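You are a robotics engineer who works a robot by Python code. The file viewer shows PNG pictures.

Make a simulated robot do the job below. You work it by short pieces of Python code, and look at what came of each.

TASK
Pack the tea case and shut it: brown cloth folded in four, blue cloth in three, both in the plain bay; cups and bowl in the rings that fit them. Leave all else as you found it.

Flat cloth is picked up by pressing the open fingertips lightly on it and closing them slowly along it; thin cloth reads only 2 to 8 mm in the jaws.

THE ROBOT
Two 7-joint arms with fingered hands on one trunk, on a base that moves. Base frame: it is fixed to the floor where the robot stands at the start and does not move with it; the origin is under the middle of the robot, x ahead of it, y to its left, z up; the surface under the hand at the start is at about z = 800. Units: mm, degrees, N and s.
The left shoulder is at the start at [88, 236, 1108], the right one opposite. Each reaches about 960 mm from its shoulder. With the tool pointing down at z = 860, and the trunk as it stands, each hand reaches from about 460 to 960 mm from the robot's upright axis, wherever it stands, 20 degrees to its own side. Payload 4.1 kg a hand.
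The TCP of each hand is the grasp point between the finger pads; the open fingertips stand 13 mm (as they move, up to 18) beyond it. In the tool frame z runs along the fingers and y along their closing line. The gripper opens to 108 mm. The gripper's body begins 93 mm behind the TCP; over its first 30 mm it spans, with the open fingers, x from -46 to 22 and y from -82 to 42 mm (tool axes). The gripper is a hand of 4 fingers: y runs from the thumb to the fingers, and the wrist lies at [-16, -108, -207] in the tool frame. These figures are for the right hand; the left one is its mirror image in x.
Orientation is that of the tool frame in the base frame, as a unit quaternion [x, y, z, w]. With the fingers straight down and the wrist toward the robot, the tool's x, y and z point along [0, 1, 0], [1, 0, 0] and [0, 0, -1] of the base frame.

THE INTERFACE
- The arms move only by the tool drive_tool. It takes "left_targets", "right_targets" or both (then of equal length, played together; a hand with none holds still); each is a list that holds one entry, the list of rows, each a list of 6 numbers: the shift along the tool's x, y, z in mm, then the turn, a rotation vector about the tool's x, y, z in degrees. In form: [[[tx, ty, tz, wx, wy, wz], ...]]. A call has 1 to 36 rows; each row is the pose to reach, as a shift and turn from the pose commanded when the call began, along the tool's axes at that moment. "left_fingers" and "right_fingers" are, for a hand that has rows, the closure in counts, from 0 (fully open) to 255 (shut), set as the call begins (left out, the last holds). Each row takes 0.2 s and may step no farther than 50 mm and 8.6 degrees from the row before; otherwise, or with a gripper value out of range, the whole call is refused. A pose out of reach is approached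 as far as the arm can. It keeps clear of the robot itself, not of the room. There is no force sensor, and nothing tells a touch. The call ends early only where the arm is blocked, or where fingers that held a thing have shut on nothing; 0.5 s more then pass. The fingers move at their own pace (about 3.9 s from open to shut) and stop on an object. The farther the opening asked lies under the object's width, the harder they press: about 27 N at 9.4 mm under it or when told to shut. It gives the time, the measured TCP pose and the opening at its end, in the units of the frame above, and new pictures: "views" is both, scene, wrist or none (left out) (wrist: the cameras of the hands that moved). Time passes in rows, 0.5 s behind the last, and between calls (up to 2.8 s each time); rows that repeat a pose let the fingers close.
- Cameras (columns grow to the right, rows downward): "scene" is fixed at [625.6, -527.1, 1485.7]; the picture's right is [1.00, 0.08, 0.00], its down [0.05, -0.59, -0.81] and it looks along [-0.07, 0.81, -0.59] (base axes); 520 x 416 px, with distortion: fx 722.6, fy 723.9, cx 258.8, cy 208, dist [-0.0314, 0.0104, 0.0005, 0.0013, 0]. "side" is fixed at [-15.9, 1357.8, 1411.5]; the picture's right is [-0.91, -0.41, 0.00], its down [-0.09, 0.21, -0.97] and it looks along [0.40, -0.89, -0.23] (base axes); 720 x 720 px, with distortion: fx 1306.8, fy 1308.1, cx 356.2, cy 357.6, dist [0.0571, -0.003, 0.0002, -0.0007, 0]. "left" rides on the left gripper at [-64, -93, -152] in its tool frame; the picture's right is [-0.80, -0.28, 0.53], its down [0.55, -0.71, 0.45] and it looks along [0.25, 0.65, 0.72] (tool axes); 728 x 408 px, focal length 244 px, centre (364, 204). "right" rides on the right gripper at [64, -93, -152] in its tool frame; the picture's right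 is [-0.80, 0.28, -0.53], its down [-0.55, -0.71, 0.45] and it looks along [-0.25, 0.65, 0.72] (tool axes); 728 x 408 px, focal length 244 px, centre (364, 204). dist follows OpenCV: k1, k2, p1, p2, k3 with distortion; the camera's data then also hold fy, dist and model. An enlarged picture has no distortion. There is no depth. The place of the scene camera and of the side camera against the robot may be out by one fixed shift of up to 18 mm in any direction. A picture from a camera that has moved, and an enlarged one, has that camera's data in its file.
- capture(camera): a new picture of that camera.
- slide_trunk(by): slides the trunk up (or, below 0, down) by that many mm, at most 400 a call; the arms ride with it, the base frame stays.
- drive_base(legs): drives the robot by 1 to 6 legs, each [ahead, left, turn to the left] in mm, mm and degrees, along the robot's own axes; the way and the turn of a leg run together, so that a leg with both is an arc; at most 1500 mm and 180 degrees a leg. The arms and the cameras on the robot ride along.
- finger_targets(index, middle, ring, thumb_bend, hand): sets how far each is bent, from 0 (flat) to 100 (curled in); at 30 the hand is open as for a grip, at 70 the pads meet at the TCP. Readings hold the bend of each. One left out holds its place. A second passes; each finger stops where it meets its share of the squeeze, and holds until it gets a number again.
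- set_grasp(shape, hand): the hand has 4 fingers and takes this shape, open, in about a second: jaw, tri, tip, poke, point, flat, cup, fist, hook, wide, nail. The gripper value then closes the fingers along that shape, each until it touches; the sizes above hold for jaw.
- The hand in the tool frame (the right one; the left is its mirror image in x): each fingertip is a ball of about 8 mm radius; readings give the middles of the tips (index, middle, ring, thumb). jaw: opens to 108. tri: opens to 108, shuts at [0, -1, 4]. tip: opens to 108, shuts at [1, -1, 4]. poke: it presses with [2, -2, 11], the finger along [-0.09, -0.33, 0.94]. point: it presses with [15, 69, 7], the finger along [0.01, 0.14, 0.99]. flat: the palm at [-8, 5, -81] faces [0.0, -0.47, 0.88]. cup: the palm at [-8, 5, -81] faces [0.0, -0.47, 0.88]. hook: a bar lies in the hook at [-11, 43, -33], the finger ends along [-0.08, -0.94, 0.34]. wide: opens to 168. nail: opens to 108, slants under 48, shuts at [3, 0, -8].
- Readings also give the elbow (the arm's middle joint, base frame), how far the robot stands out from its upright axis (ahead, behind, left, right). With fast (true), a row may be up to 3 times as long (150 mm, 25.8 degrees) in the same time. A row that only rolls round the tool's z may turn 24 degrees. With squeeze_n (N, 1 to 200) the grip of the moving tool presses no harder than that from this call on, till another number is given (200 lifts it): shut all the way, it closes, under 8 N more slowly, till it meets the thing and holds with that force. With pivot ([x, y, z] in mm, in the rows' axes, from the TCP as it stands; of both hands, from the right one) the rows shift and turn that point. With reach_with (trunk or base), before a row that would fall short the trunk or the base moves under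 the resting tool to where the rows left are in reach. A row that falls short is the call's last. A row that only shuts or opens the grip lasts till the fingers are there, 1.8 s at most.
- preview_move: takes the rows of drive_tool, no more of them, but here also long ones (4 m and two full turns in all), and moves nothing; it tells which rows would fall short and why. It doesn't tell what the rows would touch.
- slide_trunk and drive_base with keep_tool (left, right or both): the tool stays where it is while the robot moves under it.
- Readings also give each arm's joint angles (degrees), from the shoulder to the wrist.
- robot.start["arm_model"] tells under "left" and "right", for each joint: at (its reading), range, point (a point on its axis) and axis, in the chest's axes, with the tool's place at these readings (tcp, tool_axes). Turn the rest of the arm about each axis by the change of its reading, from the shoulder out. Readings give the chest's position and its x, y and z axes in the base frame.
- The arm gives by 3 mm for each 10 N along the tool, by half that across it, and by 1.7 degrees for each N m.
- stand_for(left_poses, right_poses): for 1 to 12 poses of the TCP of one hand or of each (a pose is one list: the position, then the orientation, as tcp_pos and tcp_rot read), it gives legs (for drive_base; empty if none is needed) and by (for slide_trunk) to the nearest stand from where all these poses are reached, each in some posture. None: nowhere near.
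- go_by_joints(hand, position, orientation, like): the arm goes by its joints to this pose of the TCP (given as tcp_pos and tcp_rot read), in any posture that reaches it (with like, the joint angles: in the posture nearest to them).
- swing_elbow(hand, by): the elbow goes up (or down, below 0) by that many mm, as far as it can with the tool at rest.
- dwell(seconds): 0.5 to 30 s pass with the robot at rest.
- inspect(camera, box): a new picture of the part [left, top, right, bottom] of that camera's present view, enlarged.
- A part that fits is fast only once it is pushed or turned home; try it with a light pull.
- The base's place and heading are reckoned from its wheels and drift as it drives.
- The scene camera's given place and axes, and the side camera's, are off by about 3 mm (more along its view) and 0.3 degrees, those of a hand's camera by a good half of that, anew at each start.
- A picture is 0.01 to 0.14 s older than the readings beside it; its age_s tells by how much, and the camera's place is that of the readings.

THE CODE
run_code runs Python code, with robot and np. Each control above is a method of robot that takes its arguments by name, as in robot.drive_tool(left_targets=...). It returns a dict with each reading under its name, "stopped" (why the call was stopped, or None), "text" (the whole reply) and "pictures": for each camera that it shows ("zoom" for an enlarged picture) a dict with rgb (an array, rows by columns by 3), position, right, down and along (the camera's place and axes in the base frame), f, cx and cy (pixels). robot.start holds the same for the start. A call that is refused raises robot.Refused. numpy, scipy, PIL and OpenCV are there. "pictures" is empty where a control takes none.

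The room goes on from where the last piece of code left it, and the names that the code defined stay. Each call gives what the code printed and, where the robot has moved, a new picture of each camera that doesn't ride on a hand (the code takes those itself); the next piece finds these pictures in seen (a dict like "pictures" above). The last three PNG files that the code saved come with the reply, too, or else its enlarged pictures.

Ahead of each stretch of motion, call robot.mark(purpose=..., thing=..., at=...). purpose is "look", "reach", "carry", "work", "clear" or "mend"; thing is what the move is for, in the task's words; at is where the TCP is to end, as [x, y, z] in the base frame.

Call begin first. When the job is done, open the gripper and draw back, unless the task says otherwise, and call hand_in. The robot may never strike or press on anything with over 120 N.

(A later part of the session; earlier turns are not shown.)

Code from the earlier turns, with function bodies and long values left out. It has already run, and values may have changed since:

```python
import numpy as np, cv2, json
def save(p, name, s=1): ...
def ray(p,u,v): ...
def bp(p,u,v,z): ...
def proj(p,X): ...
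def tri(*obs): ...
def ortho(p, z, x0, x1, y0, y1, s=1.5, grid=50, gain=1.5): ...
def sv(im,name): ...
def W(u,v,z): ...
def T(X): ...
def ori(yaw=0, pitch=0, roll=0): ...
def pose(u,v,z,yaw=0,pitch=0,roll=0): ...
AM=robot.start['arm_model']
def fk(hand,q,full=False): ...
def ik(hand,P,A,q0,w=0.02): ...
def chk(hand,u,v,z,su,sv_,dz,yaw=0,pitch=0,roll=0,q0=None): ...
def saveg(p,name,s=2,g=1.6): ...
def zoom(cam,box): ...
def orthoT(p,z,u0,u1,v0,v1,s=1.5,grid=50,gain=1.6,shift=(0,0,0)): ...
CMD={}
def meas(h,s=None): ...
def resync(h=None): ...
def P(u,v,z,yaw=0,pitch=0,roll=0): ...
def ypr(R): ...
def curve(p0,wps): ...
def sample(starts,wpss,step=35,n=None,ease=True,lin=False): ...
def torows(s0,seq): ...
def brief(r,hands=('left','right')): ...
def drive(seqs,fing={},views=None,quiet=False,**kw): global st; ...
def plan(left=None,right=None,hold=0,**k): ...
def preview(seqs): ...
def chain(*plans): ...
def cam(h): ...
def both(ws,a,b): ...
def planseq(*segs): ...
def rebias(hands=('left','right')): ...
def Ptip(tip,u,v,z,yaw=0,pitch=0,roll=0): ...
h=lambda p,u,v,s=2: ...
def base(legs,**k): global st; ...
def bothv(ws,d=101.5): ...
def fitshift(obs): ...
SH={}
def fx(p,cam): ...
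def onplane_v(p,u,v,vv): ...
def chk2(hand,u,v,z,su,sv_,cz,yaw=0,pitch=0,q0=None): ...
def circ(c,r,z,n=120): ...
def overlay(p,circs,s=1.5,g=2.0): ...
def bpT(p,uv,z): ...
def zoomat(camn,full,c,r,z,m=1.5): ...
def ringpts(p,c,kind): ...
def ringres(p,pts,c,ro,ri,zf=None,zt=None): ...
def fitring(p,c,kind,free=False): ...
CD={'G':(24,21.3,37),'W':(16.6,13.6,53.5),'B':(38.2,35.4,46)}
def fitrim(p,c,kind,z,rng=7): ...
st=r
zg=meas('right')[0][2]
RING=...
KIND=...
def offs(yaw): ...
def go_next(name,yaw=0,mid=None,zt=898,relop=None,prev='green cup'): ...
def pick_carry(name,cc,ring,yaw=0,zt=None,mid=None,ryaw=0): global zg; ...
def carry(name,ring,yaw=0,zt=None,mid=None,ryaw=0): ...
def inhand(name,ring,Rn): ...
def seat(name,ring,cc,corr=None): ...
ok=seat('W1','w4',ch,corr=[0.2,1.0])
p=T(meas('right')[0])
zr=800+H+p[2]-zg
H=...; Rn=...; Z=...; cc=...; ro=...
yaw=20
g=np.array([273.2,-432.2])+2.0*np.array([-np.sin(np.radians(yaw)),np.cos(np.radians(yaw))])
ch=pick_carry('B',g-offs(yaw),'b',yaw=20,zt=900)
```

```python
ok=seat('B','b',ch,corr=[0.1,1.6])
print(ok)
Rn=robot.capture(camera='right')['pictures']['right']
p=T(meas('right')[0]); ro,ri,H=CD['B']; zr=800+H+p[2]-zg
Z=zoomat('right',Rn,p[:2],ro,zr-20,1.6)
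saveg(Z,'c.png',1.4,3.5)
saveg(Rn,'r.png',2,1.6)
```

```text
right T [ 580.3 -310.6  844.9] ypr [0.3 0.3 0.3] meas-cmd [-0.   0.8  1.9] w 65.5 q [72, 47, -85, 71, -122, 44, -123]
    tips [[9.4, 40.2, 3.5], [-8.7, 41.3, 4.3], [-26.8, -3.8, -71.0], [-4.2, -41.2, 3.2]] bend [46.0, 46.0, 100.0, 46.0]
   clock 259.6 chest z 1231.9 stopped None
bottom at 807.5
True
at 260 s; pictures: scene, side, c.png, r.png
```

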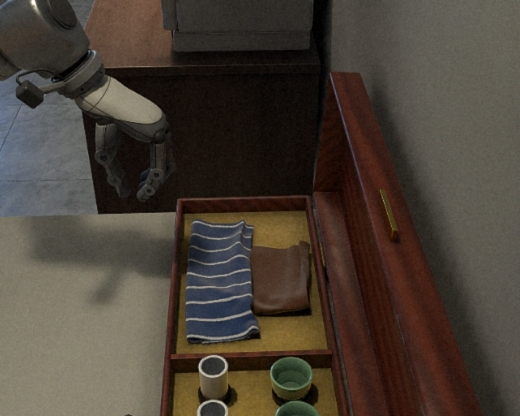

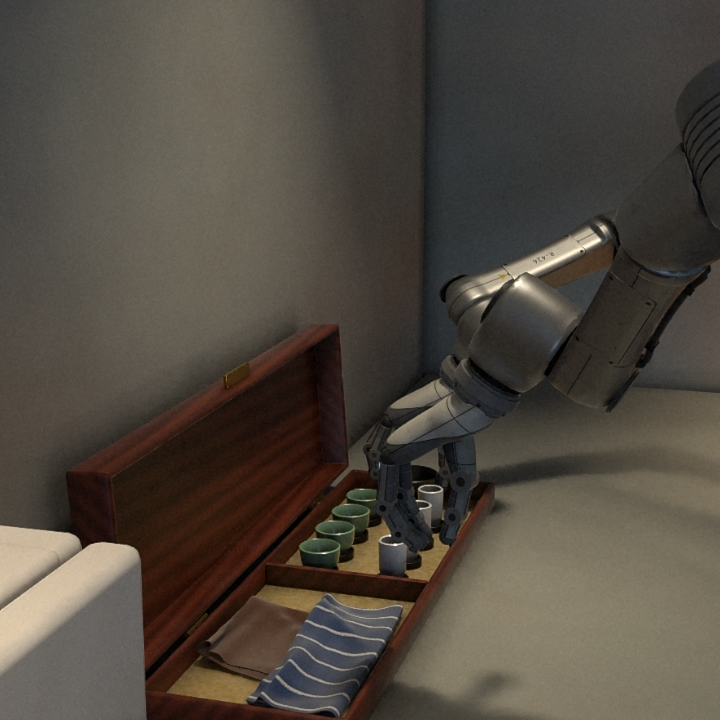

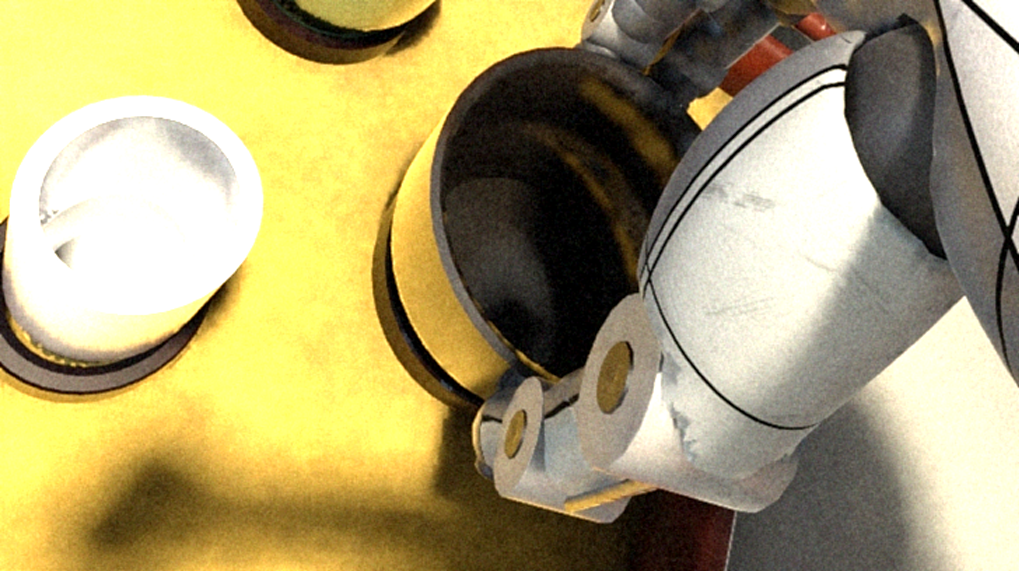

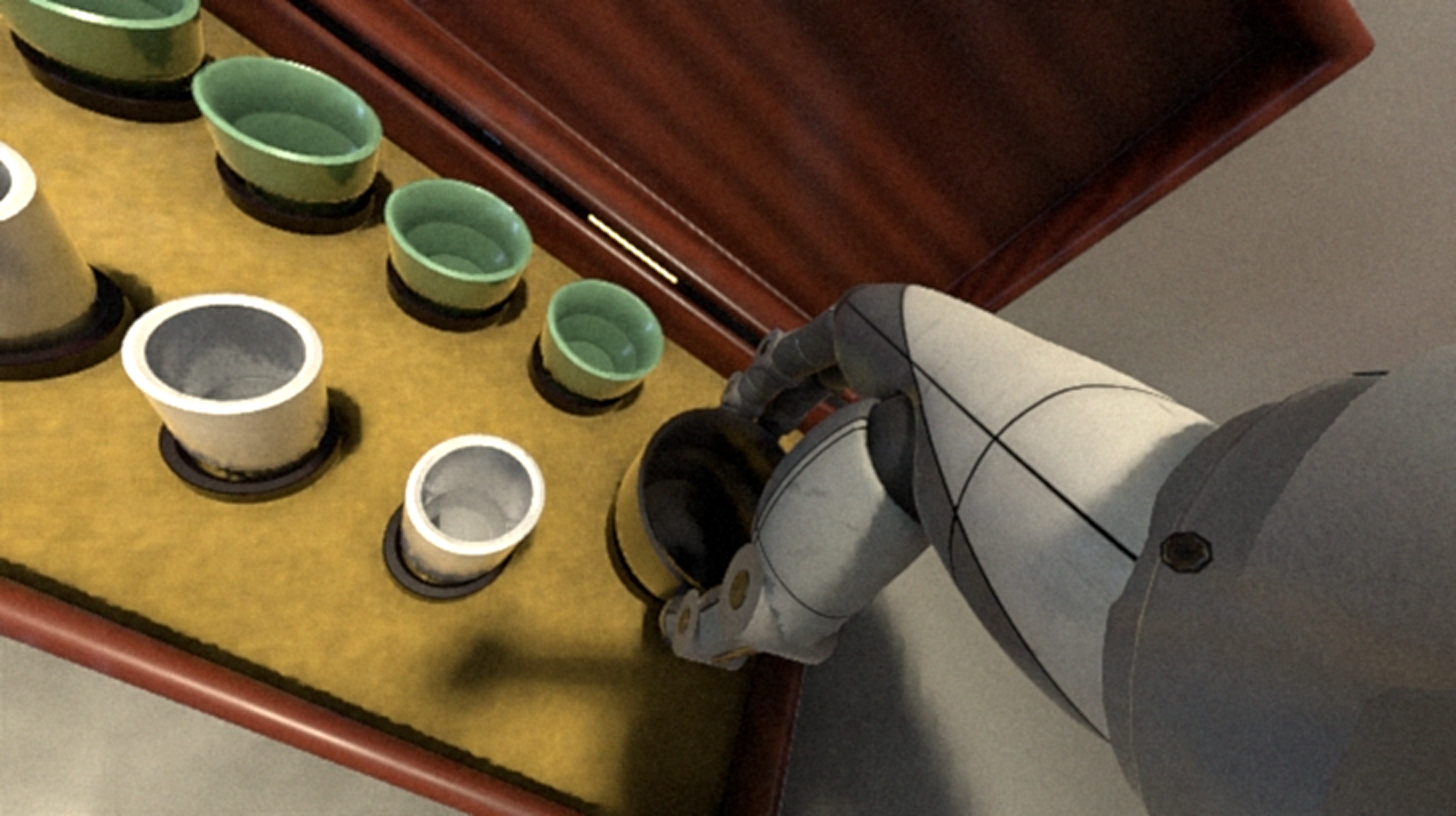

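```python
Sz=zoom('scene',[345,165,435,255]); saveg(Sz,'a.png',2,2.5)
Dz1=zoom('side',[205,345,265,405]); saveg(Dz1,'b.png',1.3,2.5)
Lp=robot.capture(camera='left')['pictures']['left']; saveg(Lp,'c.png',2,1.8)
print(Sz['rgb'].shape,Dz1['rgb'].shape)
```

```text
(417, 520, 3) (720, 720, 3)
at 260 s; pictures: a.png, b.png, c.png
```

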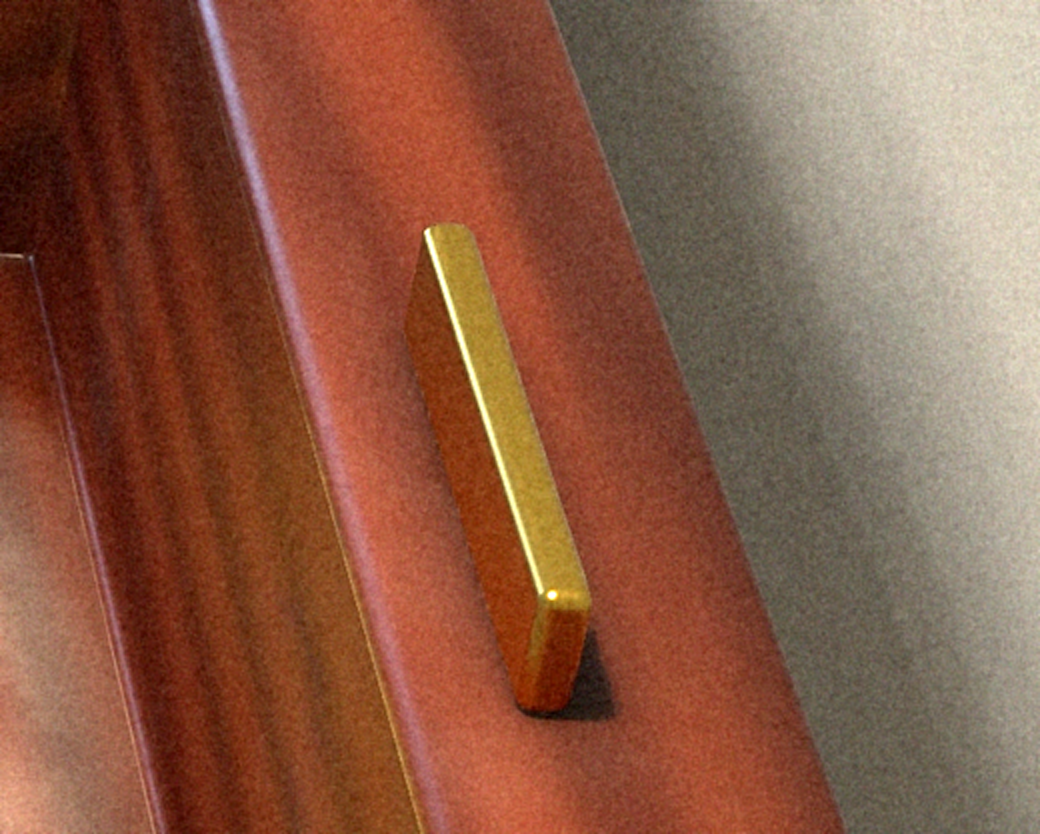

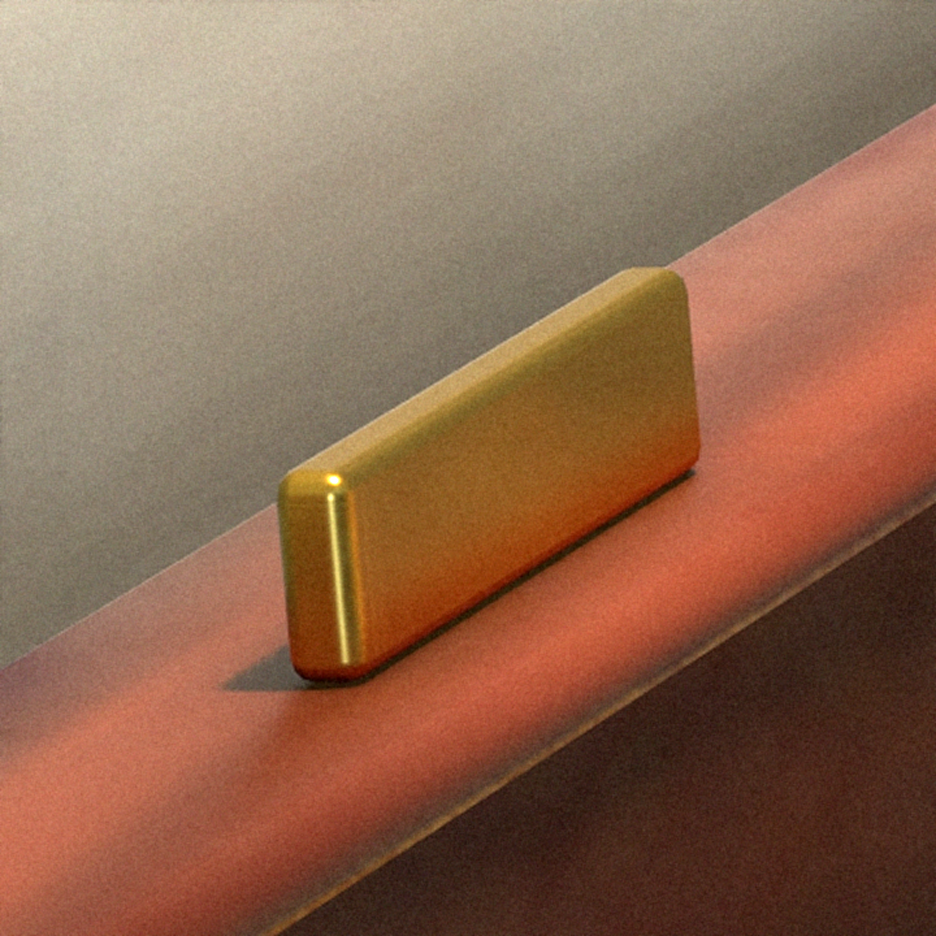

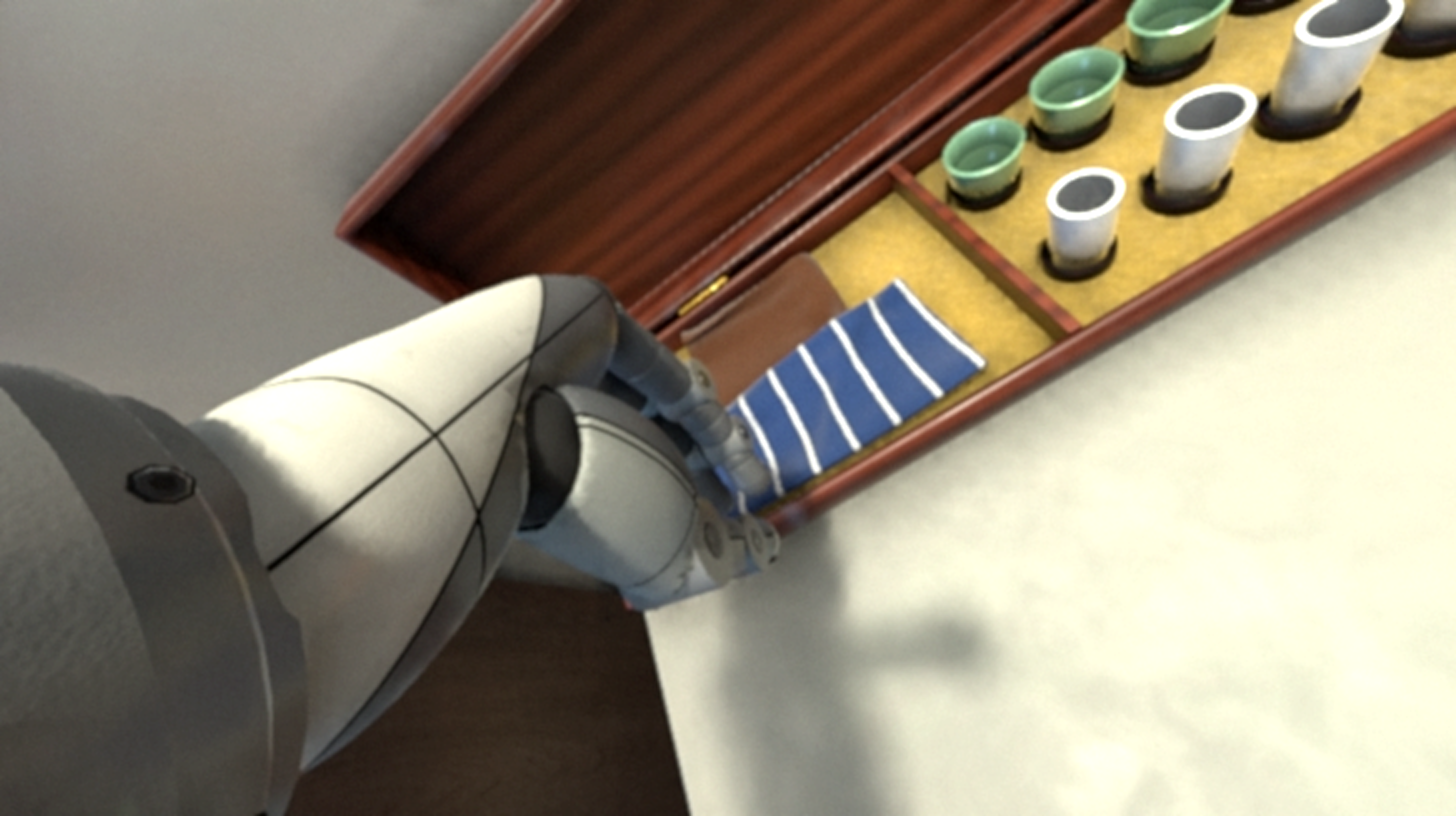

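```python
S_=fx(Sz,'scene'); D_=fx(Dz1,'side'); print(SH)
def t2(a,b): 
    X,e=tri(h(S_,*a,2),h(D_,*b,1.3)); return T(X).round(1),e
print('left top',t2((447,227),(313,474)))
print('right top',t2((564,598),(652,268)))
print('left bottom front',t2((405,325),(365,675)))
print('right bottom front',t2((518,707),(698,467)))
print('left top front',t2((424,232),(348,478)),'left top back',t2((470,226),(280,478)))
for nm,px in dict(nb_back=(568,706),nt_front=(538,598),nt_back=(590,600),nb_front=(517,705)).items(): print(nm,onplane_v(*h(S_,*px,2),-56))
for nm,px in dict(edge1=(205,10),edge2=(432,800),back1=(552,5),back2=(840,820),inner=(418,800)).items(): print(nm,T(bp(*h(S_,*px,2),1042)).round(1),T(bp(*h(S_,*px,2),1038)).round(1))
Sf=robot.capture(camera='scene')['pictures']['scene']; Df=robot.capture(camera='side')['pictures']['side']
Sc=zoom('scene',[310,55,400,127]); Dc=zoom('side',[50,450,130,530]); Lc=zoom('left',[140,85,260,152])
saveg(Sc,'a.png',1.6,2.5); saveg(Dc,'b.png',1.1,2.5); saveg(Lc,'c.png',1.2,2.2)
```

```text
{'side': array([  9.62887178, -14.46018384,   0.39696047]), 'scene': array([10.94674823,  1.37402693, -2.56968107])}
left top (array([ 719.1,   12.5, 1058.1]), [1.3, 1.3])
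right top (array([ 719.5,  -54.8, 1057.9]), [1.1, 1.1])
left bottom front (array([ 715.5,   13.3, 1043.9]), [1.8, 1.8])
right bottom front (array([ 716.1,  -54.3, 1043. ]), [1.3, 1.3])
left top front (array([ 716.5,   12.1, 1057.9]), [1.3, 1.3]) left top back (array([ 721.6,   12.8, 1057.8]), [1.5, 1.5])
nb_back [ 721.9  -56.  1045.3]
nt_front [ 717.2  -56.  1059.7]
nt_back [ 722.7  -56.  1059.2]
nb_front [ 716.5  -56.  1045.6]
edge1 [ 705.1   84.7 1042. ] [ 706.3   90.9 1038. ]
edge2 [ 706.   -66.9 1042. ] [ 707.3  -62.  1038. ]
back1 [ 747.5   84.1 1042. ] [ 749.1   90.3 1038. ]
back2 [ 747.5  -71.8 1042. ] [ 749.1  -67.  1038. ]
inner [ 704.6  -66.8 1042. ] [ 705.8  -62.  1038. ]
at 260 s; pictures: a.png, b.png, c.png
```

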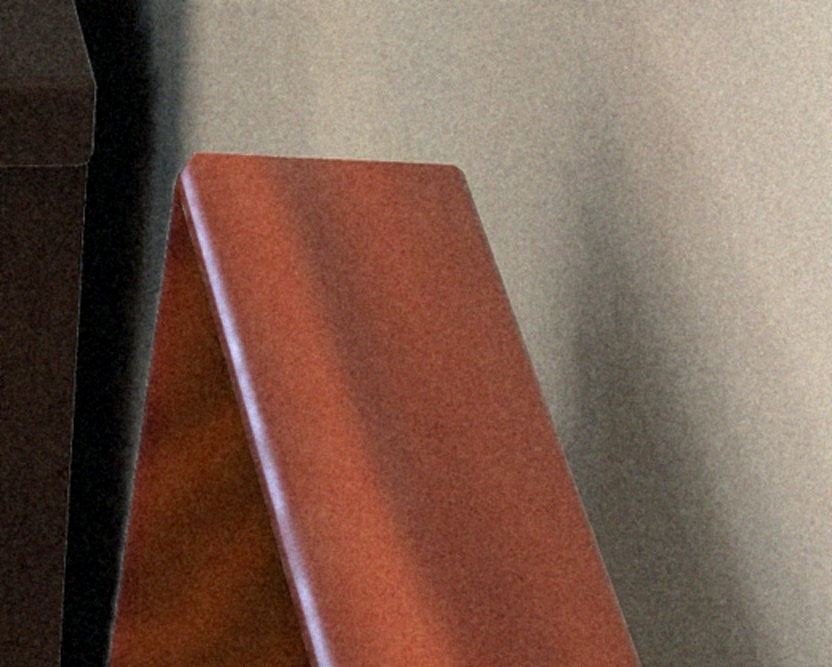

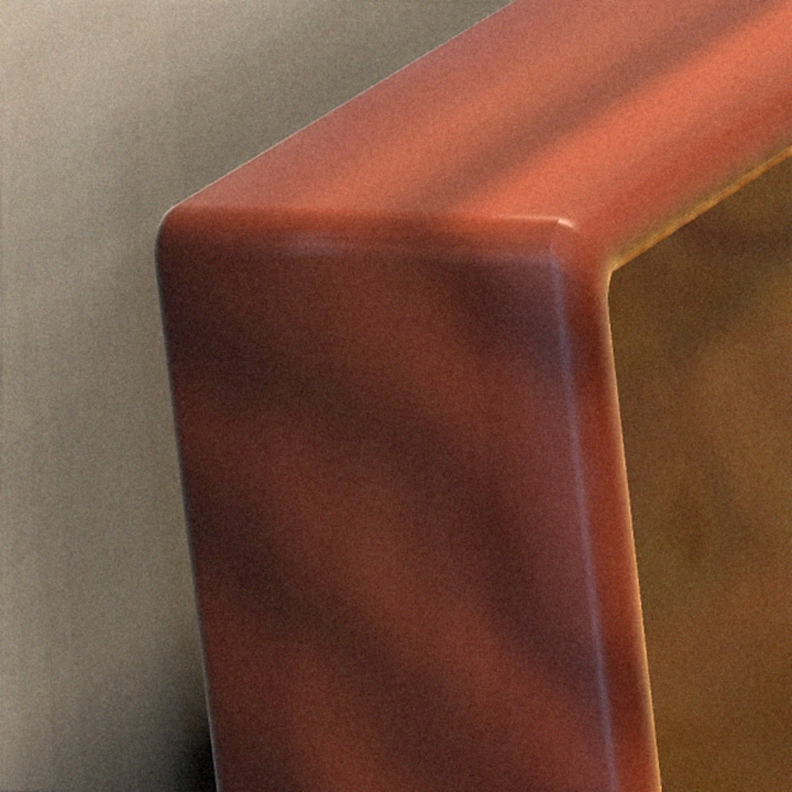

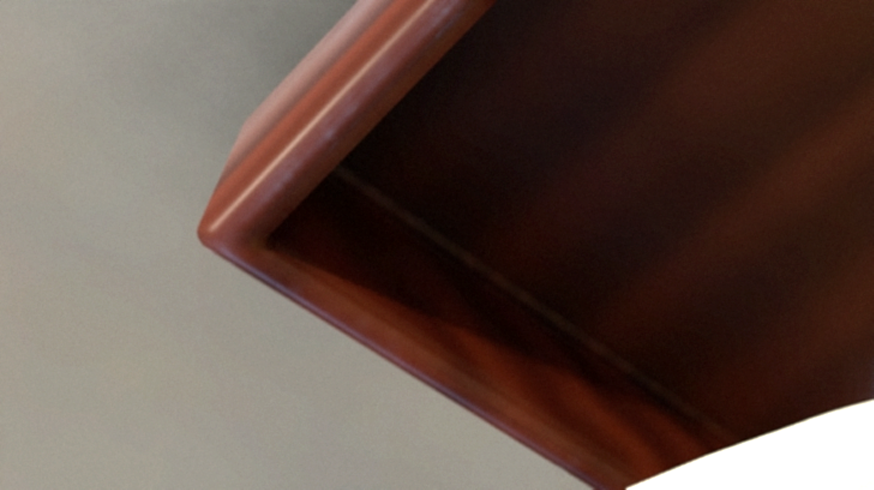

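```python
Sc_=fx(Sc,'scene'); Dc_=fx(Dc,'side')
def t3(*o):
    X,e=tri(*o); return T(X).round(1),e
print('back corner',t3(h(Sc_,462,167,1.6),h(Dc_,168,210,1.1)))
print('front corner',t3(h(Sc_,186,158,1.6),h(Dc_,570,216,1.1)))
print('inner corner L+side',t3(h(Lc,268,245,1.2),h(Dc_,607,274,1.1)))
print('front corner L+side',t3(h(Lc,200,238,1.2),h(Dc_,570,216,1.1)))
print('front corner L+scene',t3(h(Lc,200,238,1.2),h(Sc_,186,158,1.6)))
# predicted fingertips of both hands + rims in the standing cameras
def tipsW(hd):
    p,R=meas(hd); return [p+R.apply(t) for t in st[hd+'_fingertips']] if hd+'_fingertips' in st else None
print([k for k in st.keys()])
S2=zoom('scene',[170,325,345,416]); S2_=fx(S2,'scene')
c1,s1=fitrim(S2_,RING['w1'],'W',807.4+53.5,8); c2,s2=fitrim(S2_,RING['g1'],'G',807.4+37,8); print(c1,s1,c2,s2)
sv(overlay(S2_,[circ(c1,16.4,860.9),circ(c2,24,844.4)],1.8,2.2),'a.png')
D3=zoom('side',[285,470,450,635]); D3_=fx(D3,'side')
c3,s3=fitrim(D3_,RING['w1'],'W',807.4+53.5,10); c4,s4=fitrim(D3_,RING['g1'],'G',807.4+37,10); print(c3,s3,c4,s4)
sv(overlay(D3_,[circ(c3,16.4,860.9),circ(c4,24,844.4)],1.3,2.2),'b.png')
S3=zoom('scene',[290,170,380,242]); saveg(S3,'c.png',1.8,3.0)
```

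```text
back corner (array([ 744.9,  323.6, 1041. ]), [2.0, 2.0])
front corner (array([ 703.2,  323.6, 1043.9]), [1.3, 1.3])
inner corner L+side (array([ 703.6,  315.3, 1037.3]), [2.4, 2.4])
front corner L+side (array([ 703.8,  321.3, 1044.8]), [2.5, 2.5])
front corner L+scene (array([ 703.5,  320. , 1046.9]), [0.4, 0.4])
['stopped', 'text', 'clock', 'left_tcp_pos', 'left_tcp_rot', 'left_grip_width', 'left_shape', 'left_bend', 'left_fingertips', 'left_joint angles', 'left_elbow', 'right_tcp_pos', 'right_tcp_rot', 'right_grip_width', 'right_shape', 'right_bend', 'right_fingertips', 'right_joint angles', 'right_elbow', "right joints allow a turn about the tool's z of", 'trunk travel left (down, up)', 'robot x, y, heading', 'stands out', 'chest position', 'chest axes', 'pictures']
[538.22 -43.02] 1.562 [627.03 -42.35] 1.266
[537.1  -43.54] 1.173 [625.18 -41.24] 1.243
at 260 s; pictures: a.png, b.png, c.png
```

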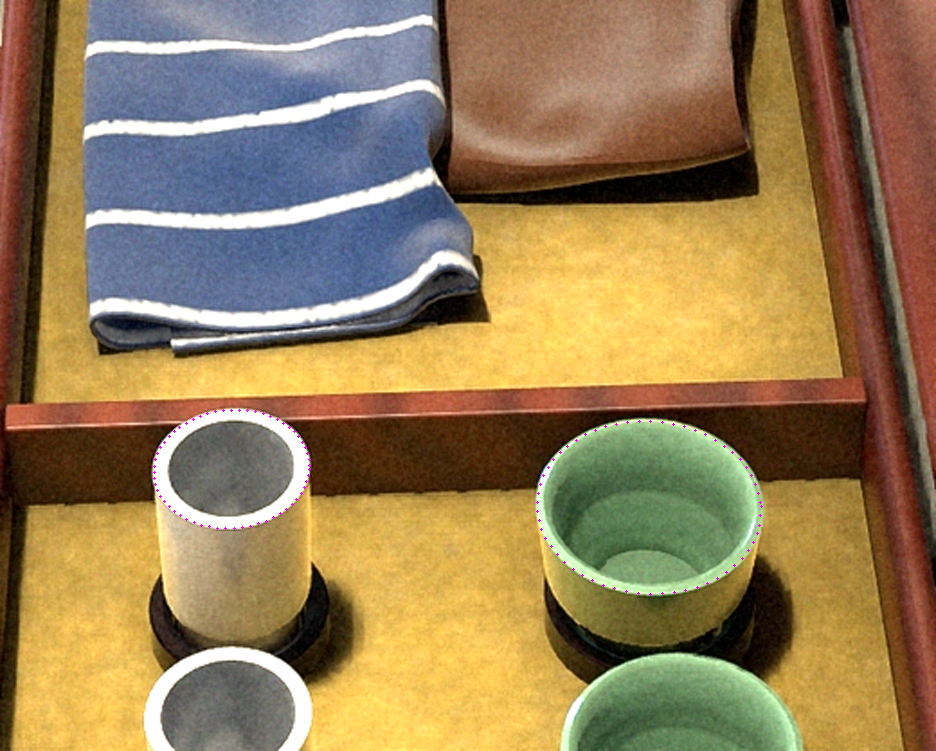

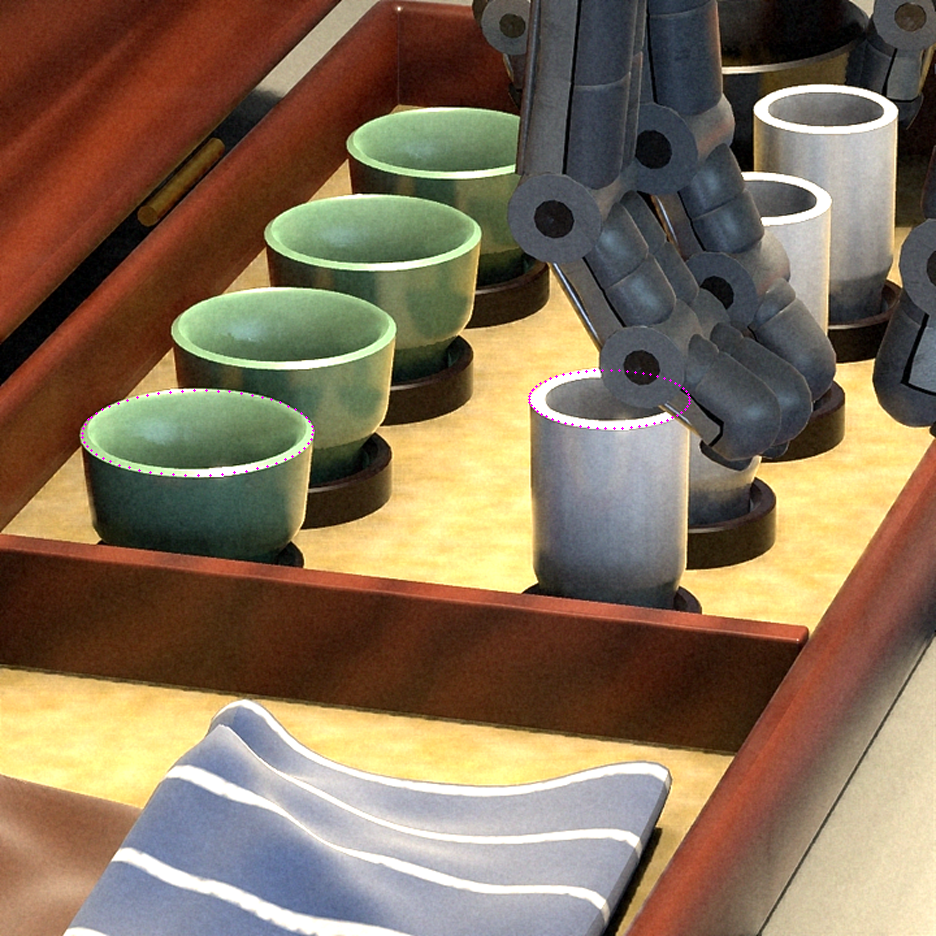

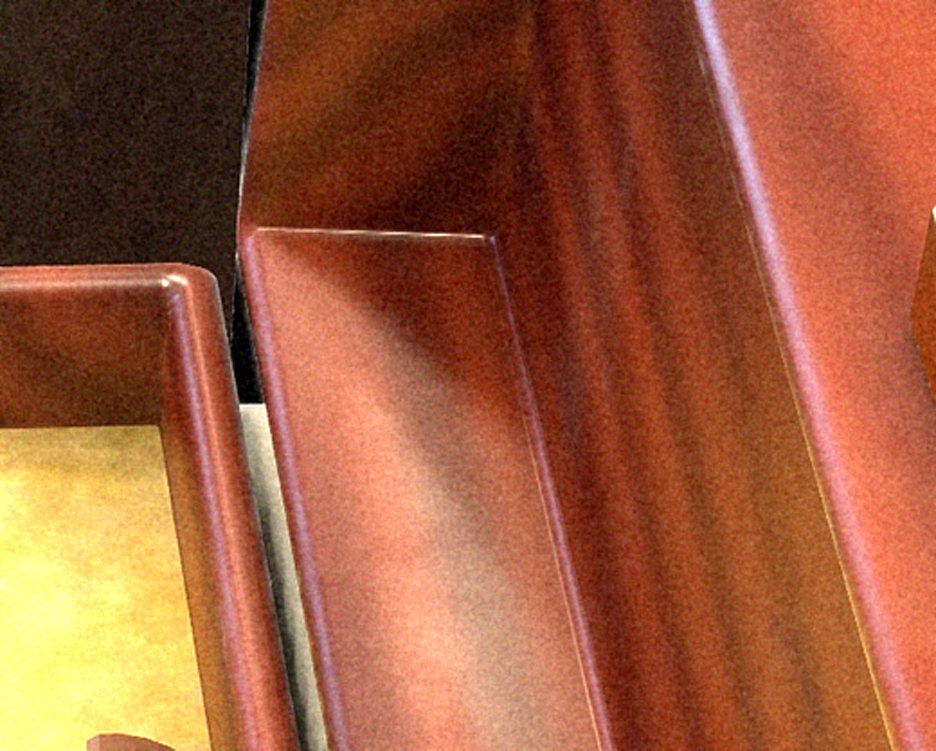

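```python
Rf=robot.capture(camera='right')['pictures']['right']
Rh=zoom('right',[260,85,380,152]); saveg(Rh,'a.png',1.2,2.2)
D4=zoom('side',[335,330,445,480]); saveg(D4,'b.png',1.2,2.5)
print('hinge ends',t3(h(Rf,590,217,2),h(D3_,148,213,1.3)),t3(h(Rf,676,281,2),h(D3_,215,147,1.3)))
print('elbows',T(st['left_elbow']).round(),T(st['right_elbow']).round(),st['left_joint angles'],st['right_joint angles'])
print(AM['left']['range'],AM['right']['range'],st['left_fingertips'],st['left_bend'])
HG=np.array([686.5,835.5]); TH0=94.5
def LP(th,a,b):
    t=np.radians(th); d=np.array([-np.cos(t),np.sin(t)]); n=np.array([np.sin(t),np.cos(t)])
    return HG+(210+a)*d+(14.5+b)*n
print(LP(TH0,0,0),LP(TH0,15,0),LP(TH0,0,-14.5),LP(0,0,0))
def PL(th,a,b,v,pitch,tip=(0,0,0),yaw=0):
    x=LP(th,a,b); return Ptip(np.array(tip,float),x[0],v,x[1],yaw,pitch)
for hd,v,yaw in (('left',-34,0),('right',-16,0)):
    wps=[P(640,v,1085,0,25),PL(TH0,10.5,14,v,34,(0,23,4)),PL(80,11,0,v,13,(0,0,3)),PL(55,11,0,v,35,(0,0,3)),PL(35,11,0,v,46,(0,0,3)),PL(15,11,0,v,47,(0,0,3)),PL(0,11,0,v,48,(0,0,3)),P(420,v,848,0,48)]
    if hd=='right': wps=[P(575,-300,930)]+wps
    pl=plan(**{hd:wps},step=45)
    q=np.array(st[hd+'_joint angles'],float); cz=st['chest position'][2]
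    for i,(pp,RR) in enumerate(pl[hd]):
        x=T(pp); y_=ypr(RR); q,e,mg,el,dd=chk2(hd,*x,-178,-112,cz,y_[0],y_[1],q)
        if i%3==0 or i==len(pl[hd])-1: print(hd,x.round(),round(y_[1]),q.round(),round(e,1),round(mg),el.round(),round(dd))
    preview({hd:pl[hd][:36]})
```

```text
hinge ends (array([ 690.7, -200.1,  831.3]), [0.1, 0.1]) (array([ 691.5, -251.2,  830.3]), [0.1, 0.1])
elbows [ 154.  405. 1358.] [ 247. -534. 1197.] [97.3, 73.9, -122.8, 124.0, 42.0, -44.1, 95.7] [72.5, 46.6, -84.9, 71.4, -122.4, 44.2, -123.3]
[[-66.0, 170.0], [-23.0, 147.0], [-147.0, 147.0], [2.0, 144.0], [-164.0, 164.0], [-115.0, 115.0], [-172.0, 172.0]] [[-66.0, 170.0], [-23.0, 147.0], [-147.0, 147.0], [2.0, 144.0], [-164.0, 164.0], [-115.0, 115.0], [-172.0, 172.0]] [[-7.6, 12.1, 3.0], [9.9, 11.9, 5.4], [27.2, 12.9, 0.0], [-0.3, -12.6, 3.9]] [67.0, 66.0, 66.0, 67.0]
[ 717.43171144 1043.7149832 ] [ 718.60859788 1058.6687432 ] [ 702.9764101  1044.85264008] [476.5 850. ]
left [447. 148. 979.] -3 [  94.   72. -114.  124.   45.  -49.   94.] 0.0 20 [ 161.  403. 1346.] 479
left [ 504.   50. 1051.] 6 [  94.   62. -101.  120.   44.  -61.   97.] 0.0 24 [ 212.  352. 1340.] 499
left [ 576.  -16. 1081.] 17 [ 92.  51. -96. 108.  36. -64.  99.] 0.0 36 [ 254.  295. 1317.] 554
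left [ 659.  -34. 1079.] 27 [ 87.  43. -94.  91.  23. -58. 100.] 0.0 53 [ 276.  257. 1271.] 619
left [ 699.  -34. 1049.] 25 [ 84.  37. -92.  79.  25. -52.  95.] 0.0 55 [ 286.  230. 1244.] 664
left [ 627.  -34. 1052.] 22 [ 83.  43. -90.  96.  26. -63.  96.] 0.0 48 [ 272.  269. 1252.] 600
left [ 537.  -34. 1003.] 41 [ 68.  44. -92. 110. -12. -80. 110.] 0.0 34 [ 245.  302. 1161.] 507
left [477. -34. 915.] 47 [ 52.  40. -92. 107. -33. -84. 112.] 0.0 31 [ 202.  303. 1060.] 497
left [436. -34. 848.] 48 [ 40.  36. -89. 101. -45. -82. 112.] 0.0 33 [152. 299. 994.] 509
left [420. -34. 848.] 48 [ 37.  36. -87. 103. -47. -83. 110.] 0.0 32 [137. 302. 982.] 498
26 rows: every row is in reach
left fingertips at the last pose, as now bent (base frame): [[432.0, 12.0, 854.0], [431.0, 29.0, 854.0], [426.0, 47.0, 858.0], [415.0, 17.0, 836.0]]
right [ 578. -311.  862.] 0 [  75.   48.  -87.   72. -120.   45. -123.] 0.0 44 [ 251. -533. 1211.] 628
right [ 575. -290.  948.] 2 [  84.   51.  -89.   79. -117.   49. -119.] 0.0 47 [ 251. -535. 1272.] 596
right [ 586. -194. 1015.] 10 [  93.   43.  -91.   82. -123.   55. -106.] 0.0 41 [ 275. -473. 1315.] 589
right [ 608.  -73. 1066.] 18 [ 102.   28.  -94.   72. -125.   58.  -97.] 0.0 39 [ 291. -361. 1346.] 628
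right [ 642.  -16. 1085.] 25 [ 107.   18. -101.   61. -127.   54.  -91.] 0.0 37 [ 285. -288. 1354.] 667
right [ 707.  -16. 1046.] 29 [ 102.    9. -107.   40. -126.   42.  -95.] 0.0 32 [ 285. -243. 1299.] 724
right [ 646.  -16. 1057.] 17 [ 104.   16. -101.   51. -115.   50. -104.] 0.0 39 [ 288. -279. 1333.] 687
right [ 558.  -16. 1020.] 37 [ 113.   11. -117.   84. -144.   69.  -52.] 0.0 20 [ 269. -240. 1371.] 596
right [489. -16. 943.] 47 [ 111.   -4. -128.   89. -147.   86.  -31.] 0.0 17 [ 249. -159. 1316.] 572
right [460. -16. 851.] 48 [  98.  -11. -132.   82. -153.   92.  -29.] 0.0 11 [ 245. -146. 1224.] 599
right [420. -16. 848.] 48 [  98.  -12. -131.   86. -151.   98.  -27.] 0.0 11 [ 239. -136. 1221.] 577
30 rows: every row is in reach
right fingertips at the last pose, as now bent (base frame): [[447.0, 49.0, 874.0], [450.0, 31.0, 875.0], [367.0, 2.0, 892.0], [394.0, 29.0, 815.0]]
at 260 s; pictures: scene, side, a.png, b.png
```

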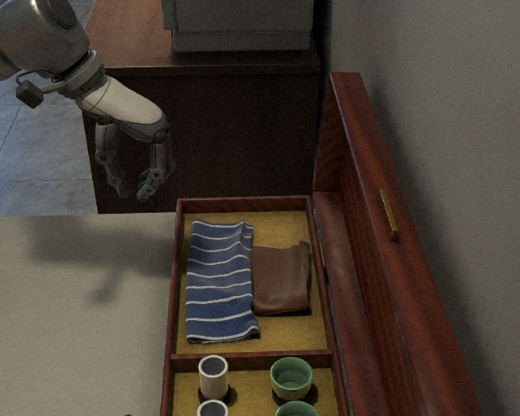

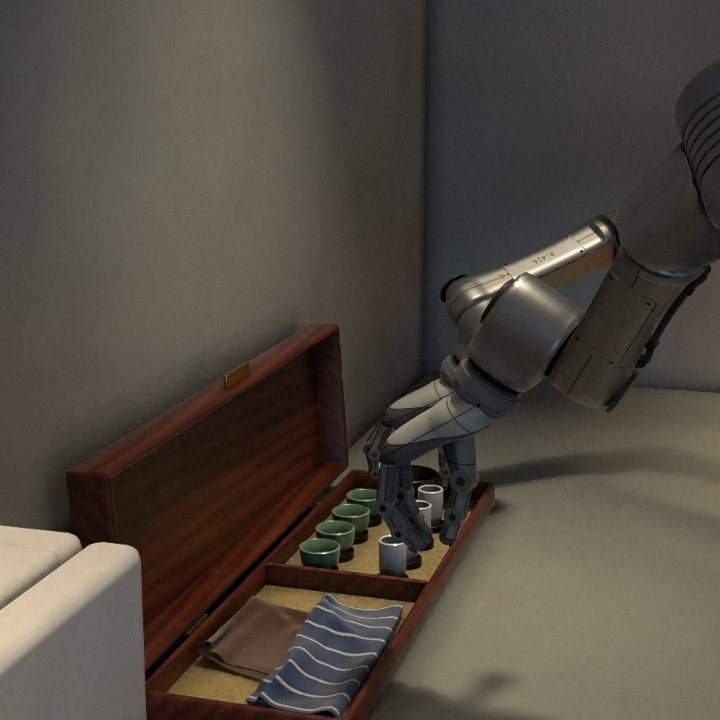

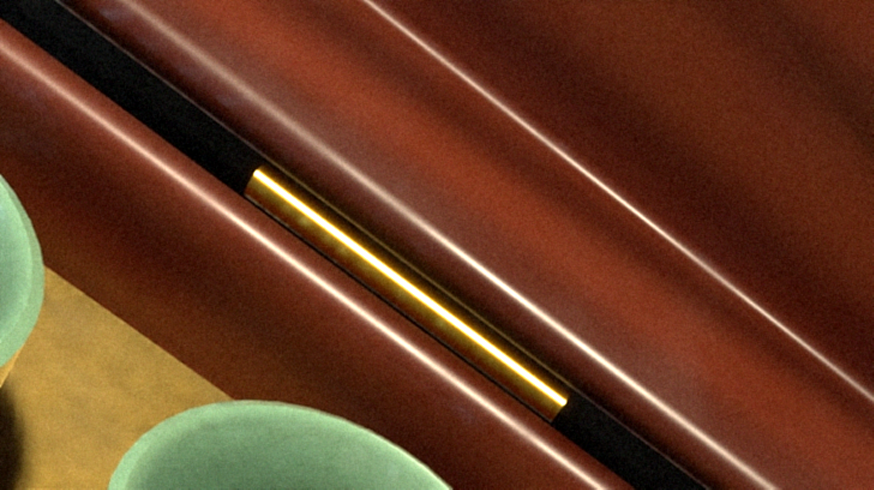

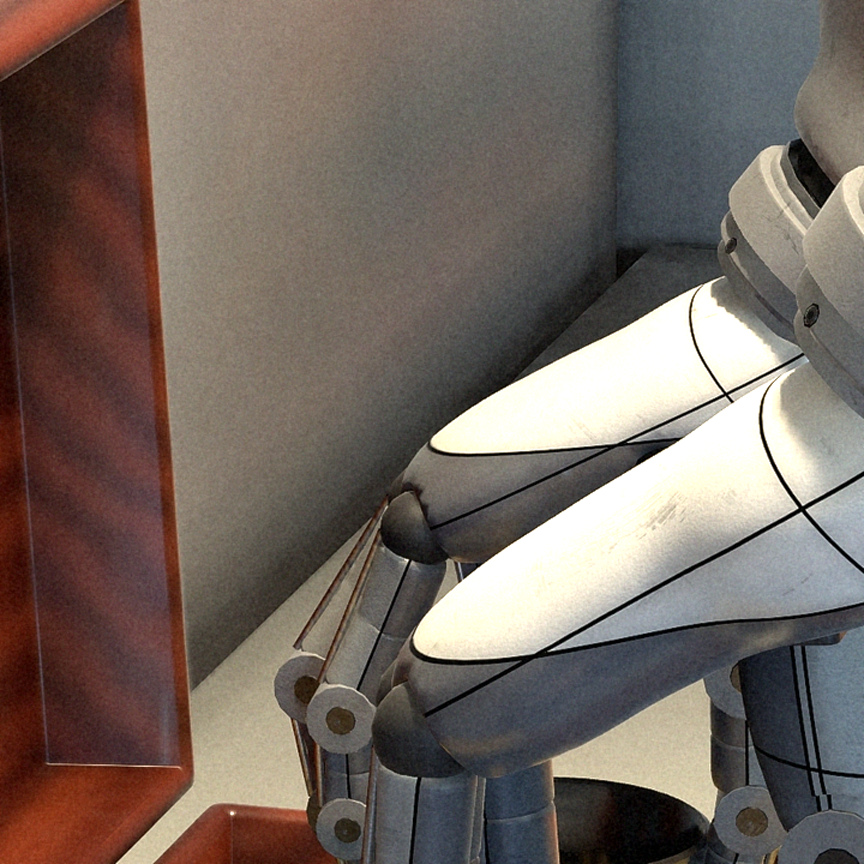

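```python
D4_=fx(D4,'side')
print('table back edge',T(bp(*h(D4_,192,690,1.2),800)).round(),T(bp(*h(D4_,660,245,1.2),800)).round(),'wall corner',onplane_v(*h(D4_,617,200,1.2),-1075))
HG=np.array([690.,833.]); TH0=93.5
def LP(th,a,b):
    t=np.radians(th); d=np.array([-np.cos(t),np.sin(t)]); n=np.array([np.sin(t),np.cos(t)])
    return HG+(211.5+a)*d+(15.3+b)*n
print(LP(TH0,0,0),LP(TH0,15,0),LP(TH0,0,-15.3),LP(0,0,0))
VT=-34; FT=np.array([0,23,4.])
p0=T(CMD['right'][0])
plR=planseq(dict(right=[CMD['right']],n=1,hold=4),dict(right=[P(p0[0],p0[1],p0[2]+34),P(p0[0]-25,p0[1]-8,912),P(480,-370,945,-3),P(400,-430,960,-5)],step=30))
nR=len(plR['right'])
plL=plan(left=[P(490,95,1030,0,6),P(600,-5,1082,0,24),Ptip(FT,712,VT,1082,0,34)],n=nR)
nn=max(nR,len(plL['left']))
pl={'left':plL['left']+[plL['left'][-1]]*(nn-len(plL['left'])),'right':plR['right']+[plR['right'][-1]]*(nn-nR)}
pv=preview(pl)
if 'every row' in pv['text']:
    robot.mark(purpose='reach',thing='lid of the tea case',at=[float(a) for a in PL(TH0,10.5,14,VT,34,FT)[0]])
    r=drive(pl,{'left':184,'right':40},views='wrist')
    Lf=r['pictures']['left']; Rf=r['pictures']['right']
    saveg(Lf,'a.png',2,1.6); saveg(Rf,'b.png',2,1.8)
    Sz=zoom('scene',[320,120,450,250]); saveg(Sz,'c.png',2,2.5)
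```

```text
table back edge [ 750. -553.  800.] [  751. -1087.   800.] wall corner [  763.3 -1075.    817.5]
[ 718.18322853 1043.17146721] [ 719.09895662 1058.14348919] [ 702.91176611 1044.10550987] [478.5 848.3]
17 rows: every row is in reach
left fingertips at the last pose, as now bent (base frame): [[702.0, 44.0, 1076.0], [700.0, 62.0, 1076.0], [696.0, 80.0, 1080.0], [680.0, 50.0, 1062.0]]
right fingertips at the last pose, as now bent (base frame): [[489.0, -367.0, 955.0], [490.0, -385.0, 955.0], [446.0, -405.0, 1030.0], [408.0, -383.0, 956.0]]
left T [ 689.5  -33.5 1073. ] ypr [ 0.1 34.   0.2] meas-cmd [-1.2  0.5  0.5] w 26.5 q [94, 41, -110, 86, 14, -53, 117]
    tips [[-8.1, 22.7, 4.6], [10.0, 23.7, 4.3], [28.0, 23.2, 0.8], [1.1, -23.1, 4.5]] bend [59.0, 59.0, 59.0, 61.0]
right T [ 399.4 -429.7  958.7] ypr [-5.1  0.1  0.2] meas-cmd [-0.6  0.3 -1.3] w 92.0 q [75, 82, -84, 116, -125, 55, -109]
    tips [[10.3, 53.4, 4.6], [-9.0, 52.8, 3.6], [-27.6, -7.0, -59.9], [-5.8, -53.2, 2.6]] bend [36.0, 36.0, 95.0, 36.0]
   clock 264.2 chest z 1231.9 stopped None
at 264 s; pictures: scene, side, a.png, b.png, c.png
```

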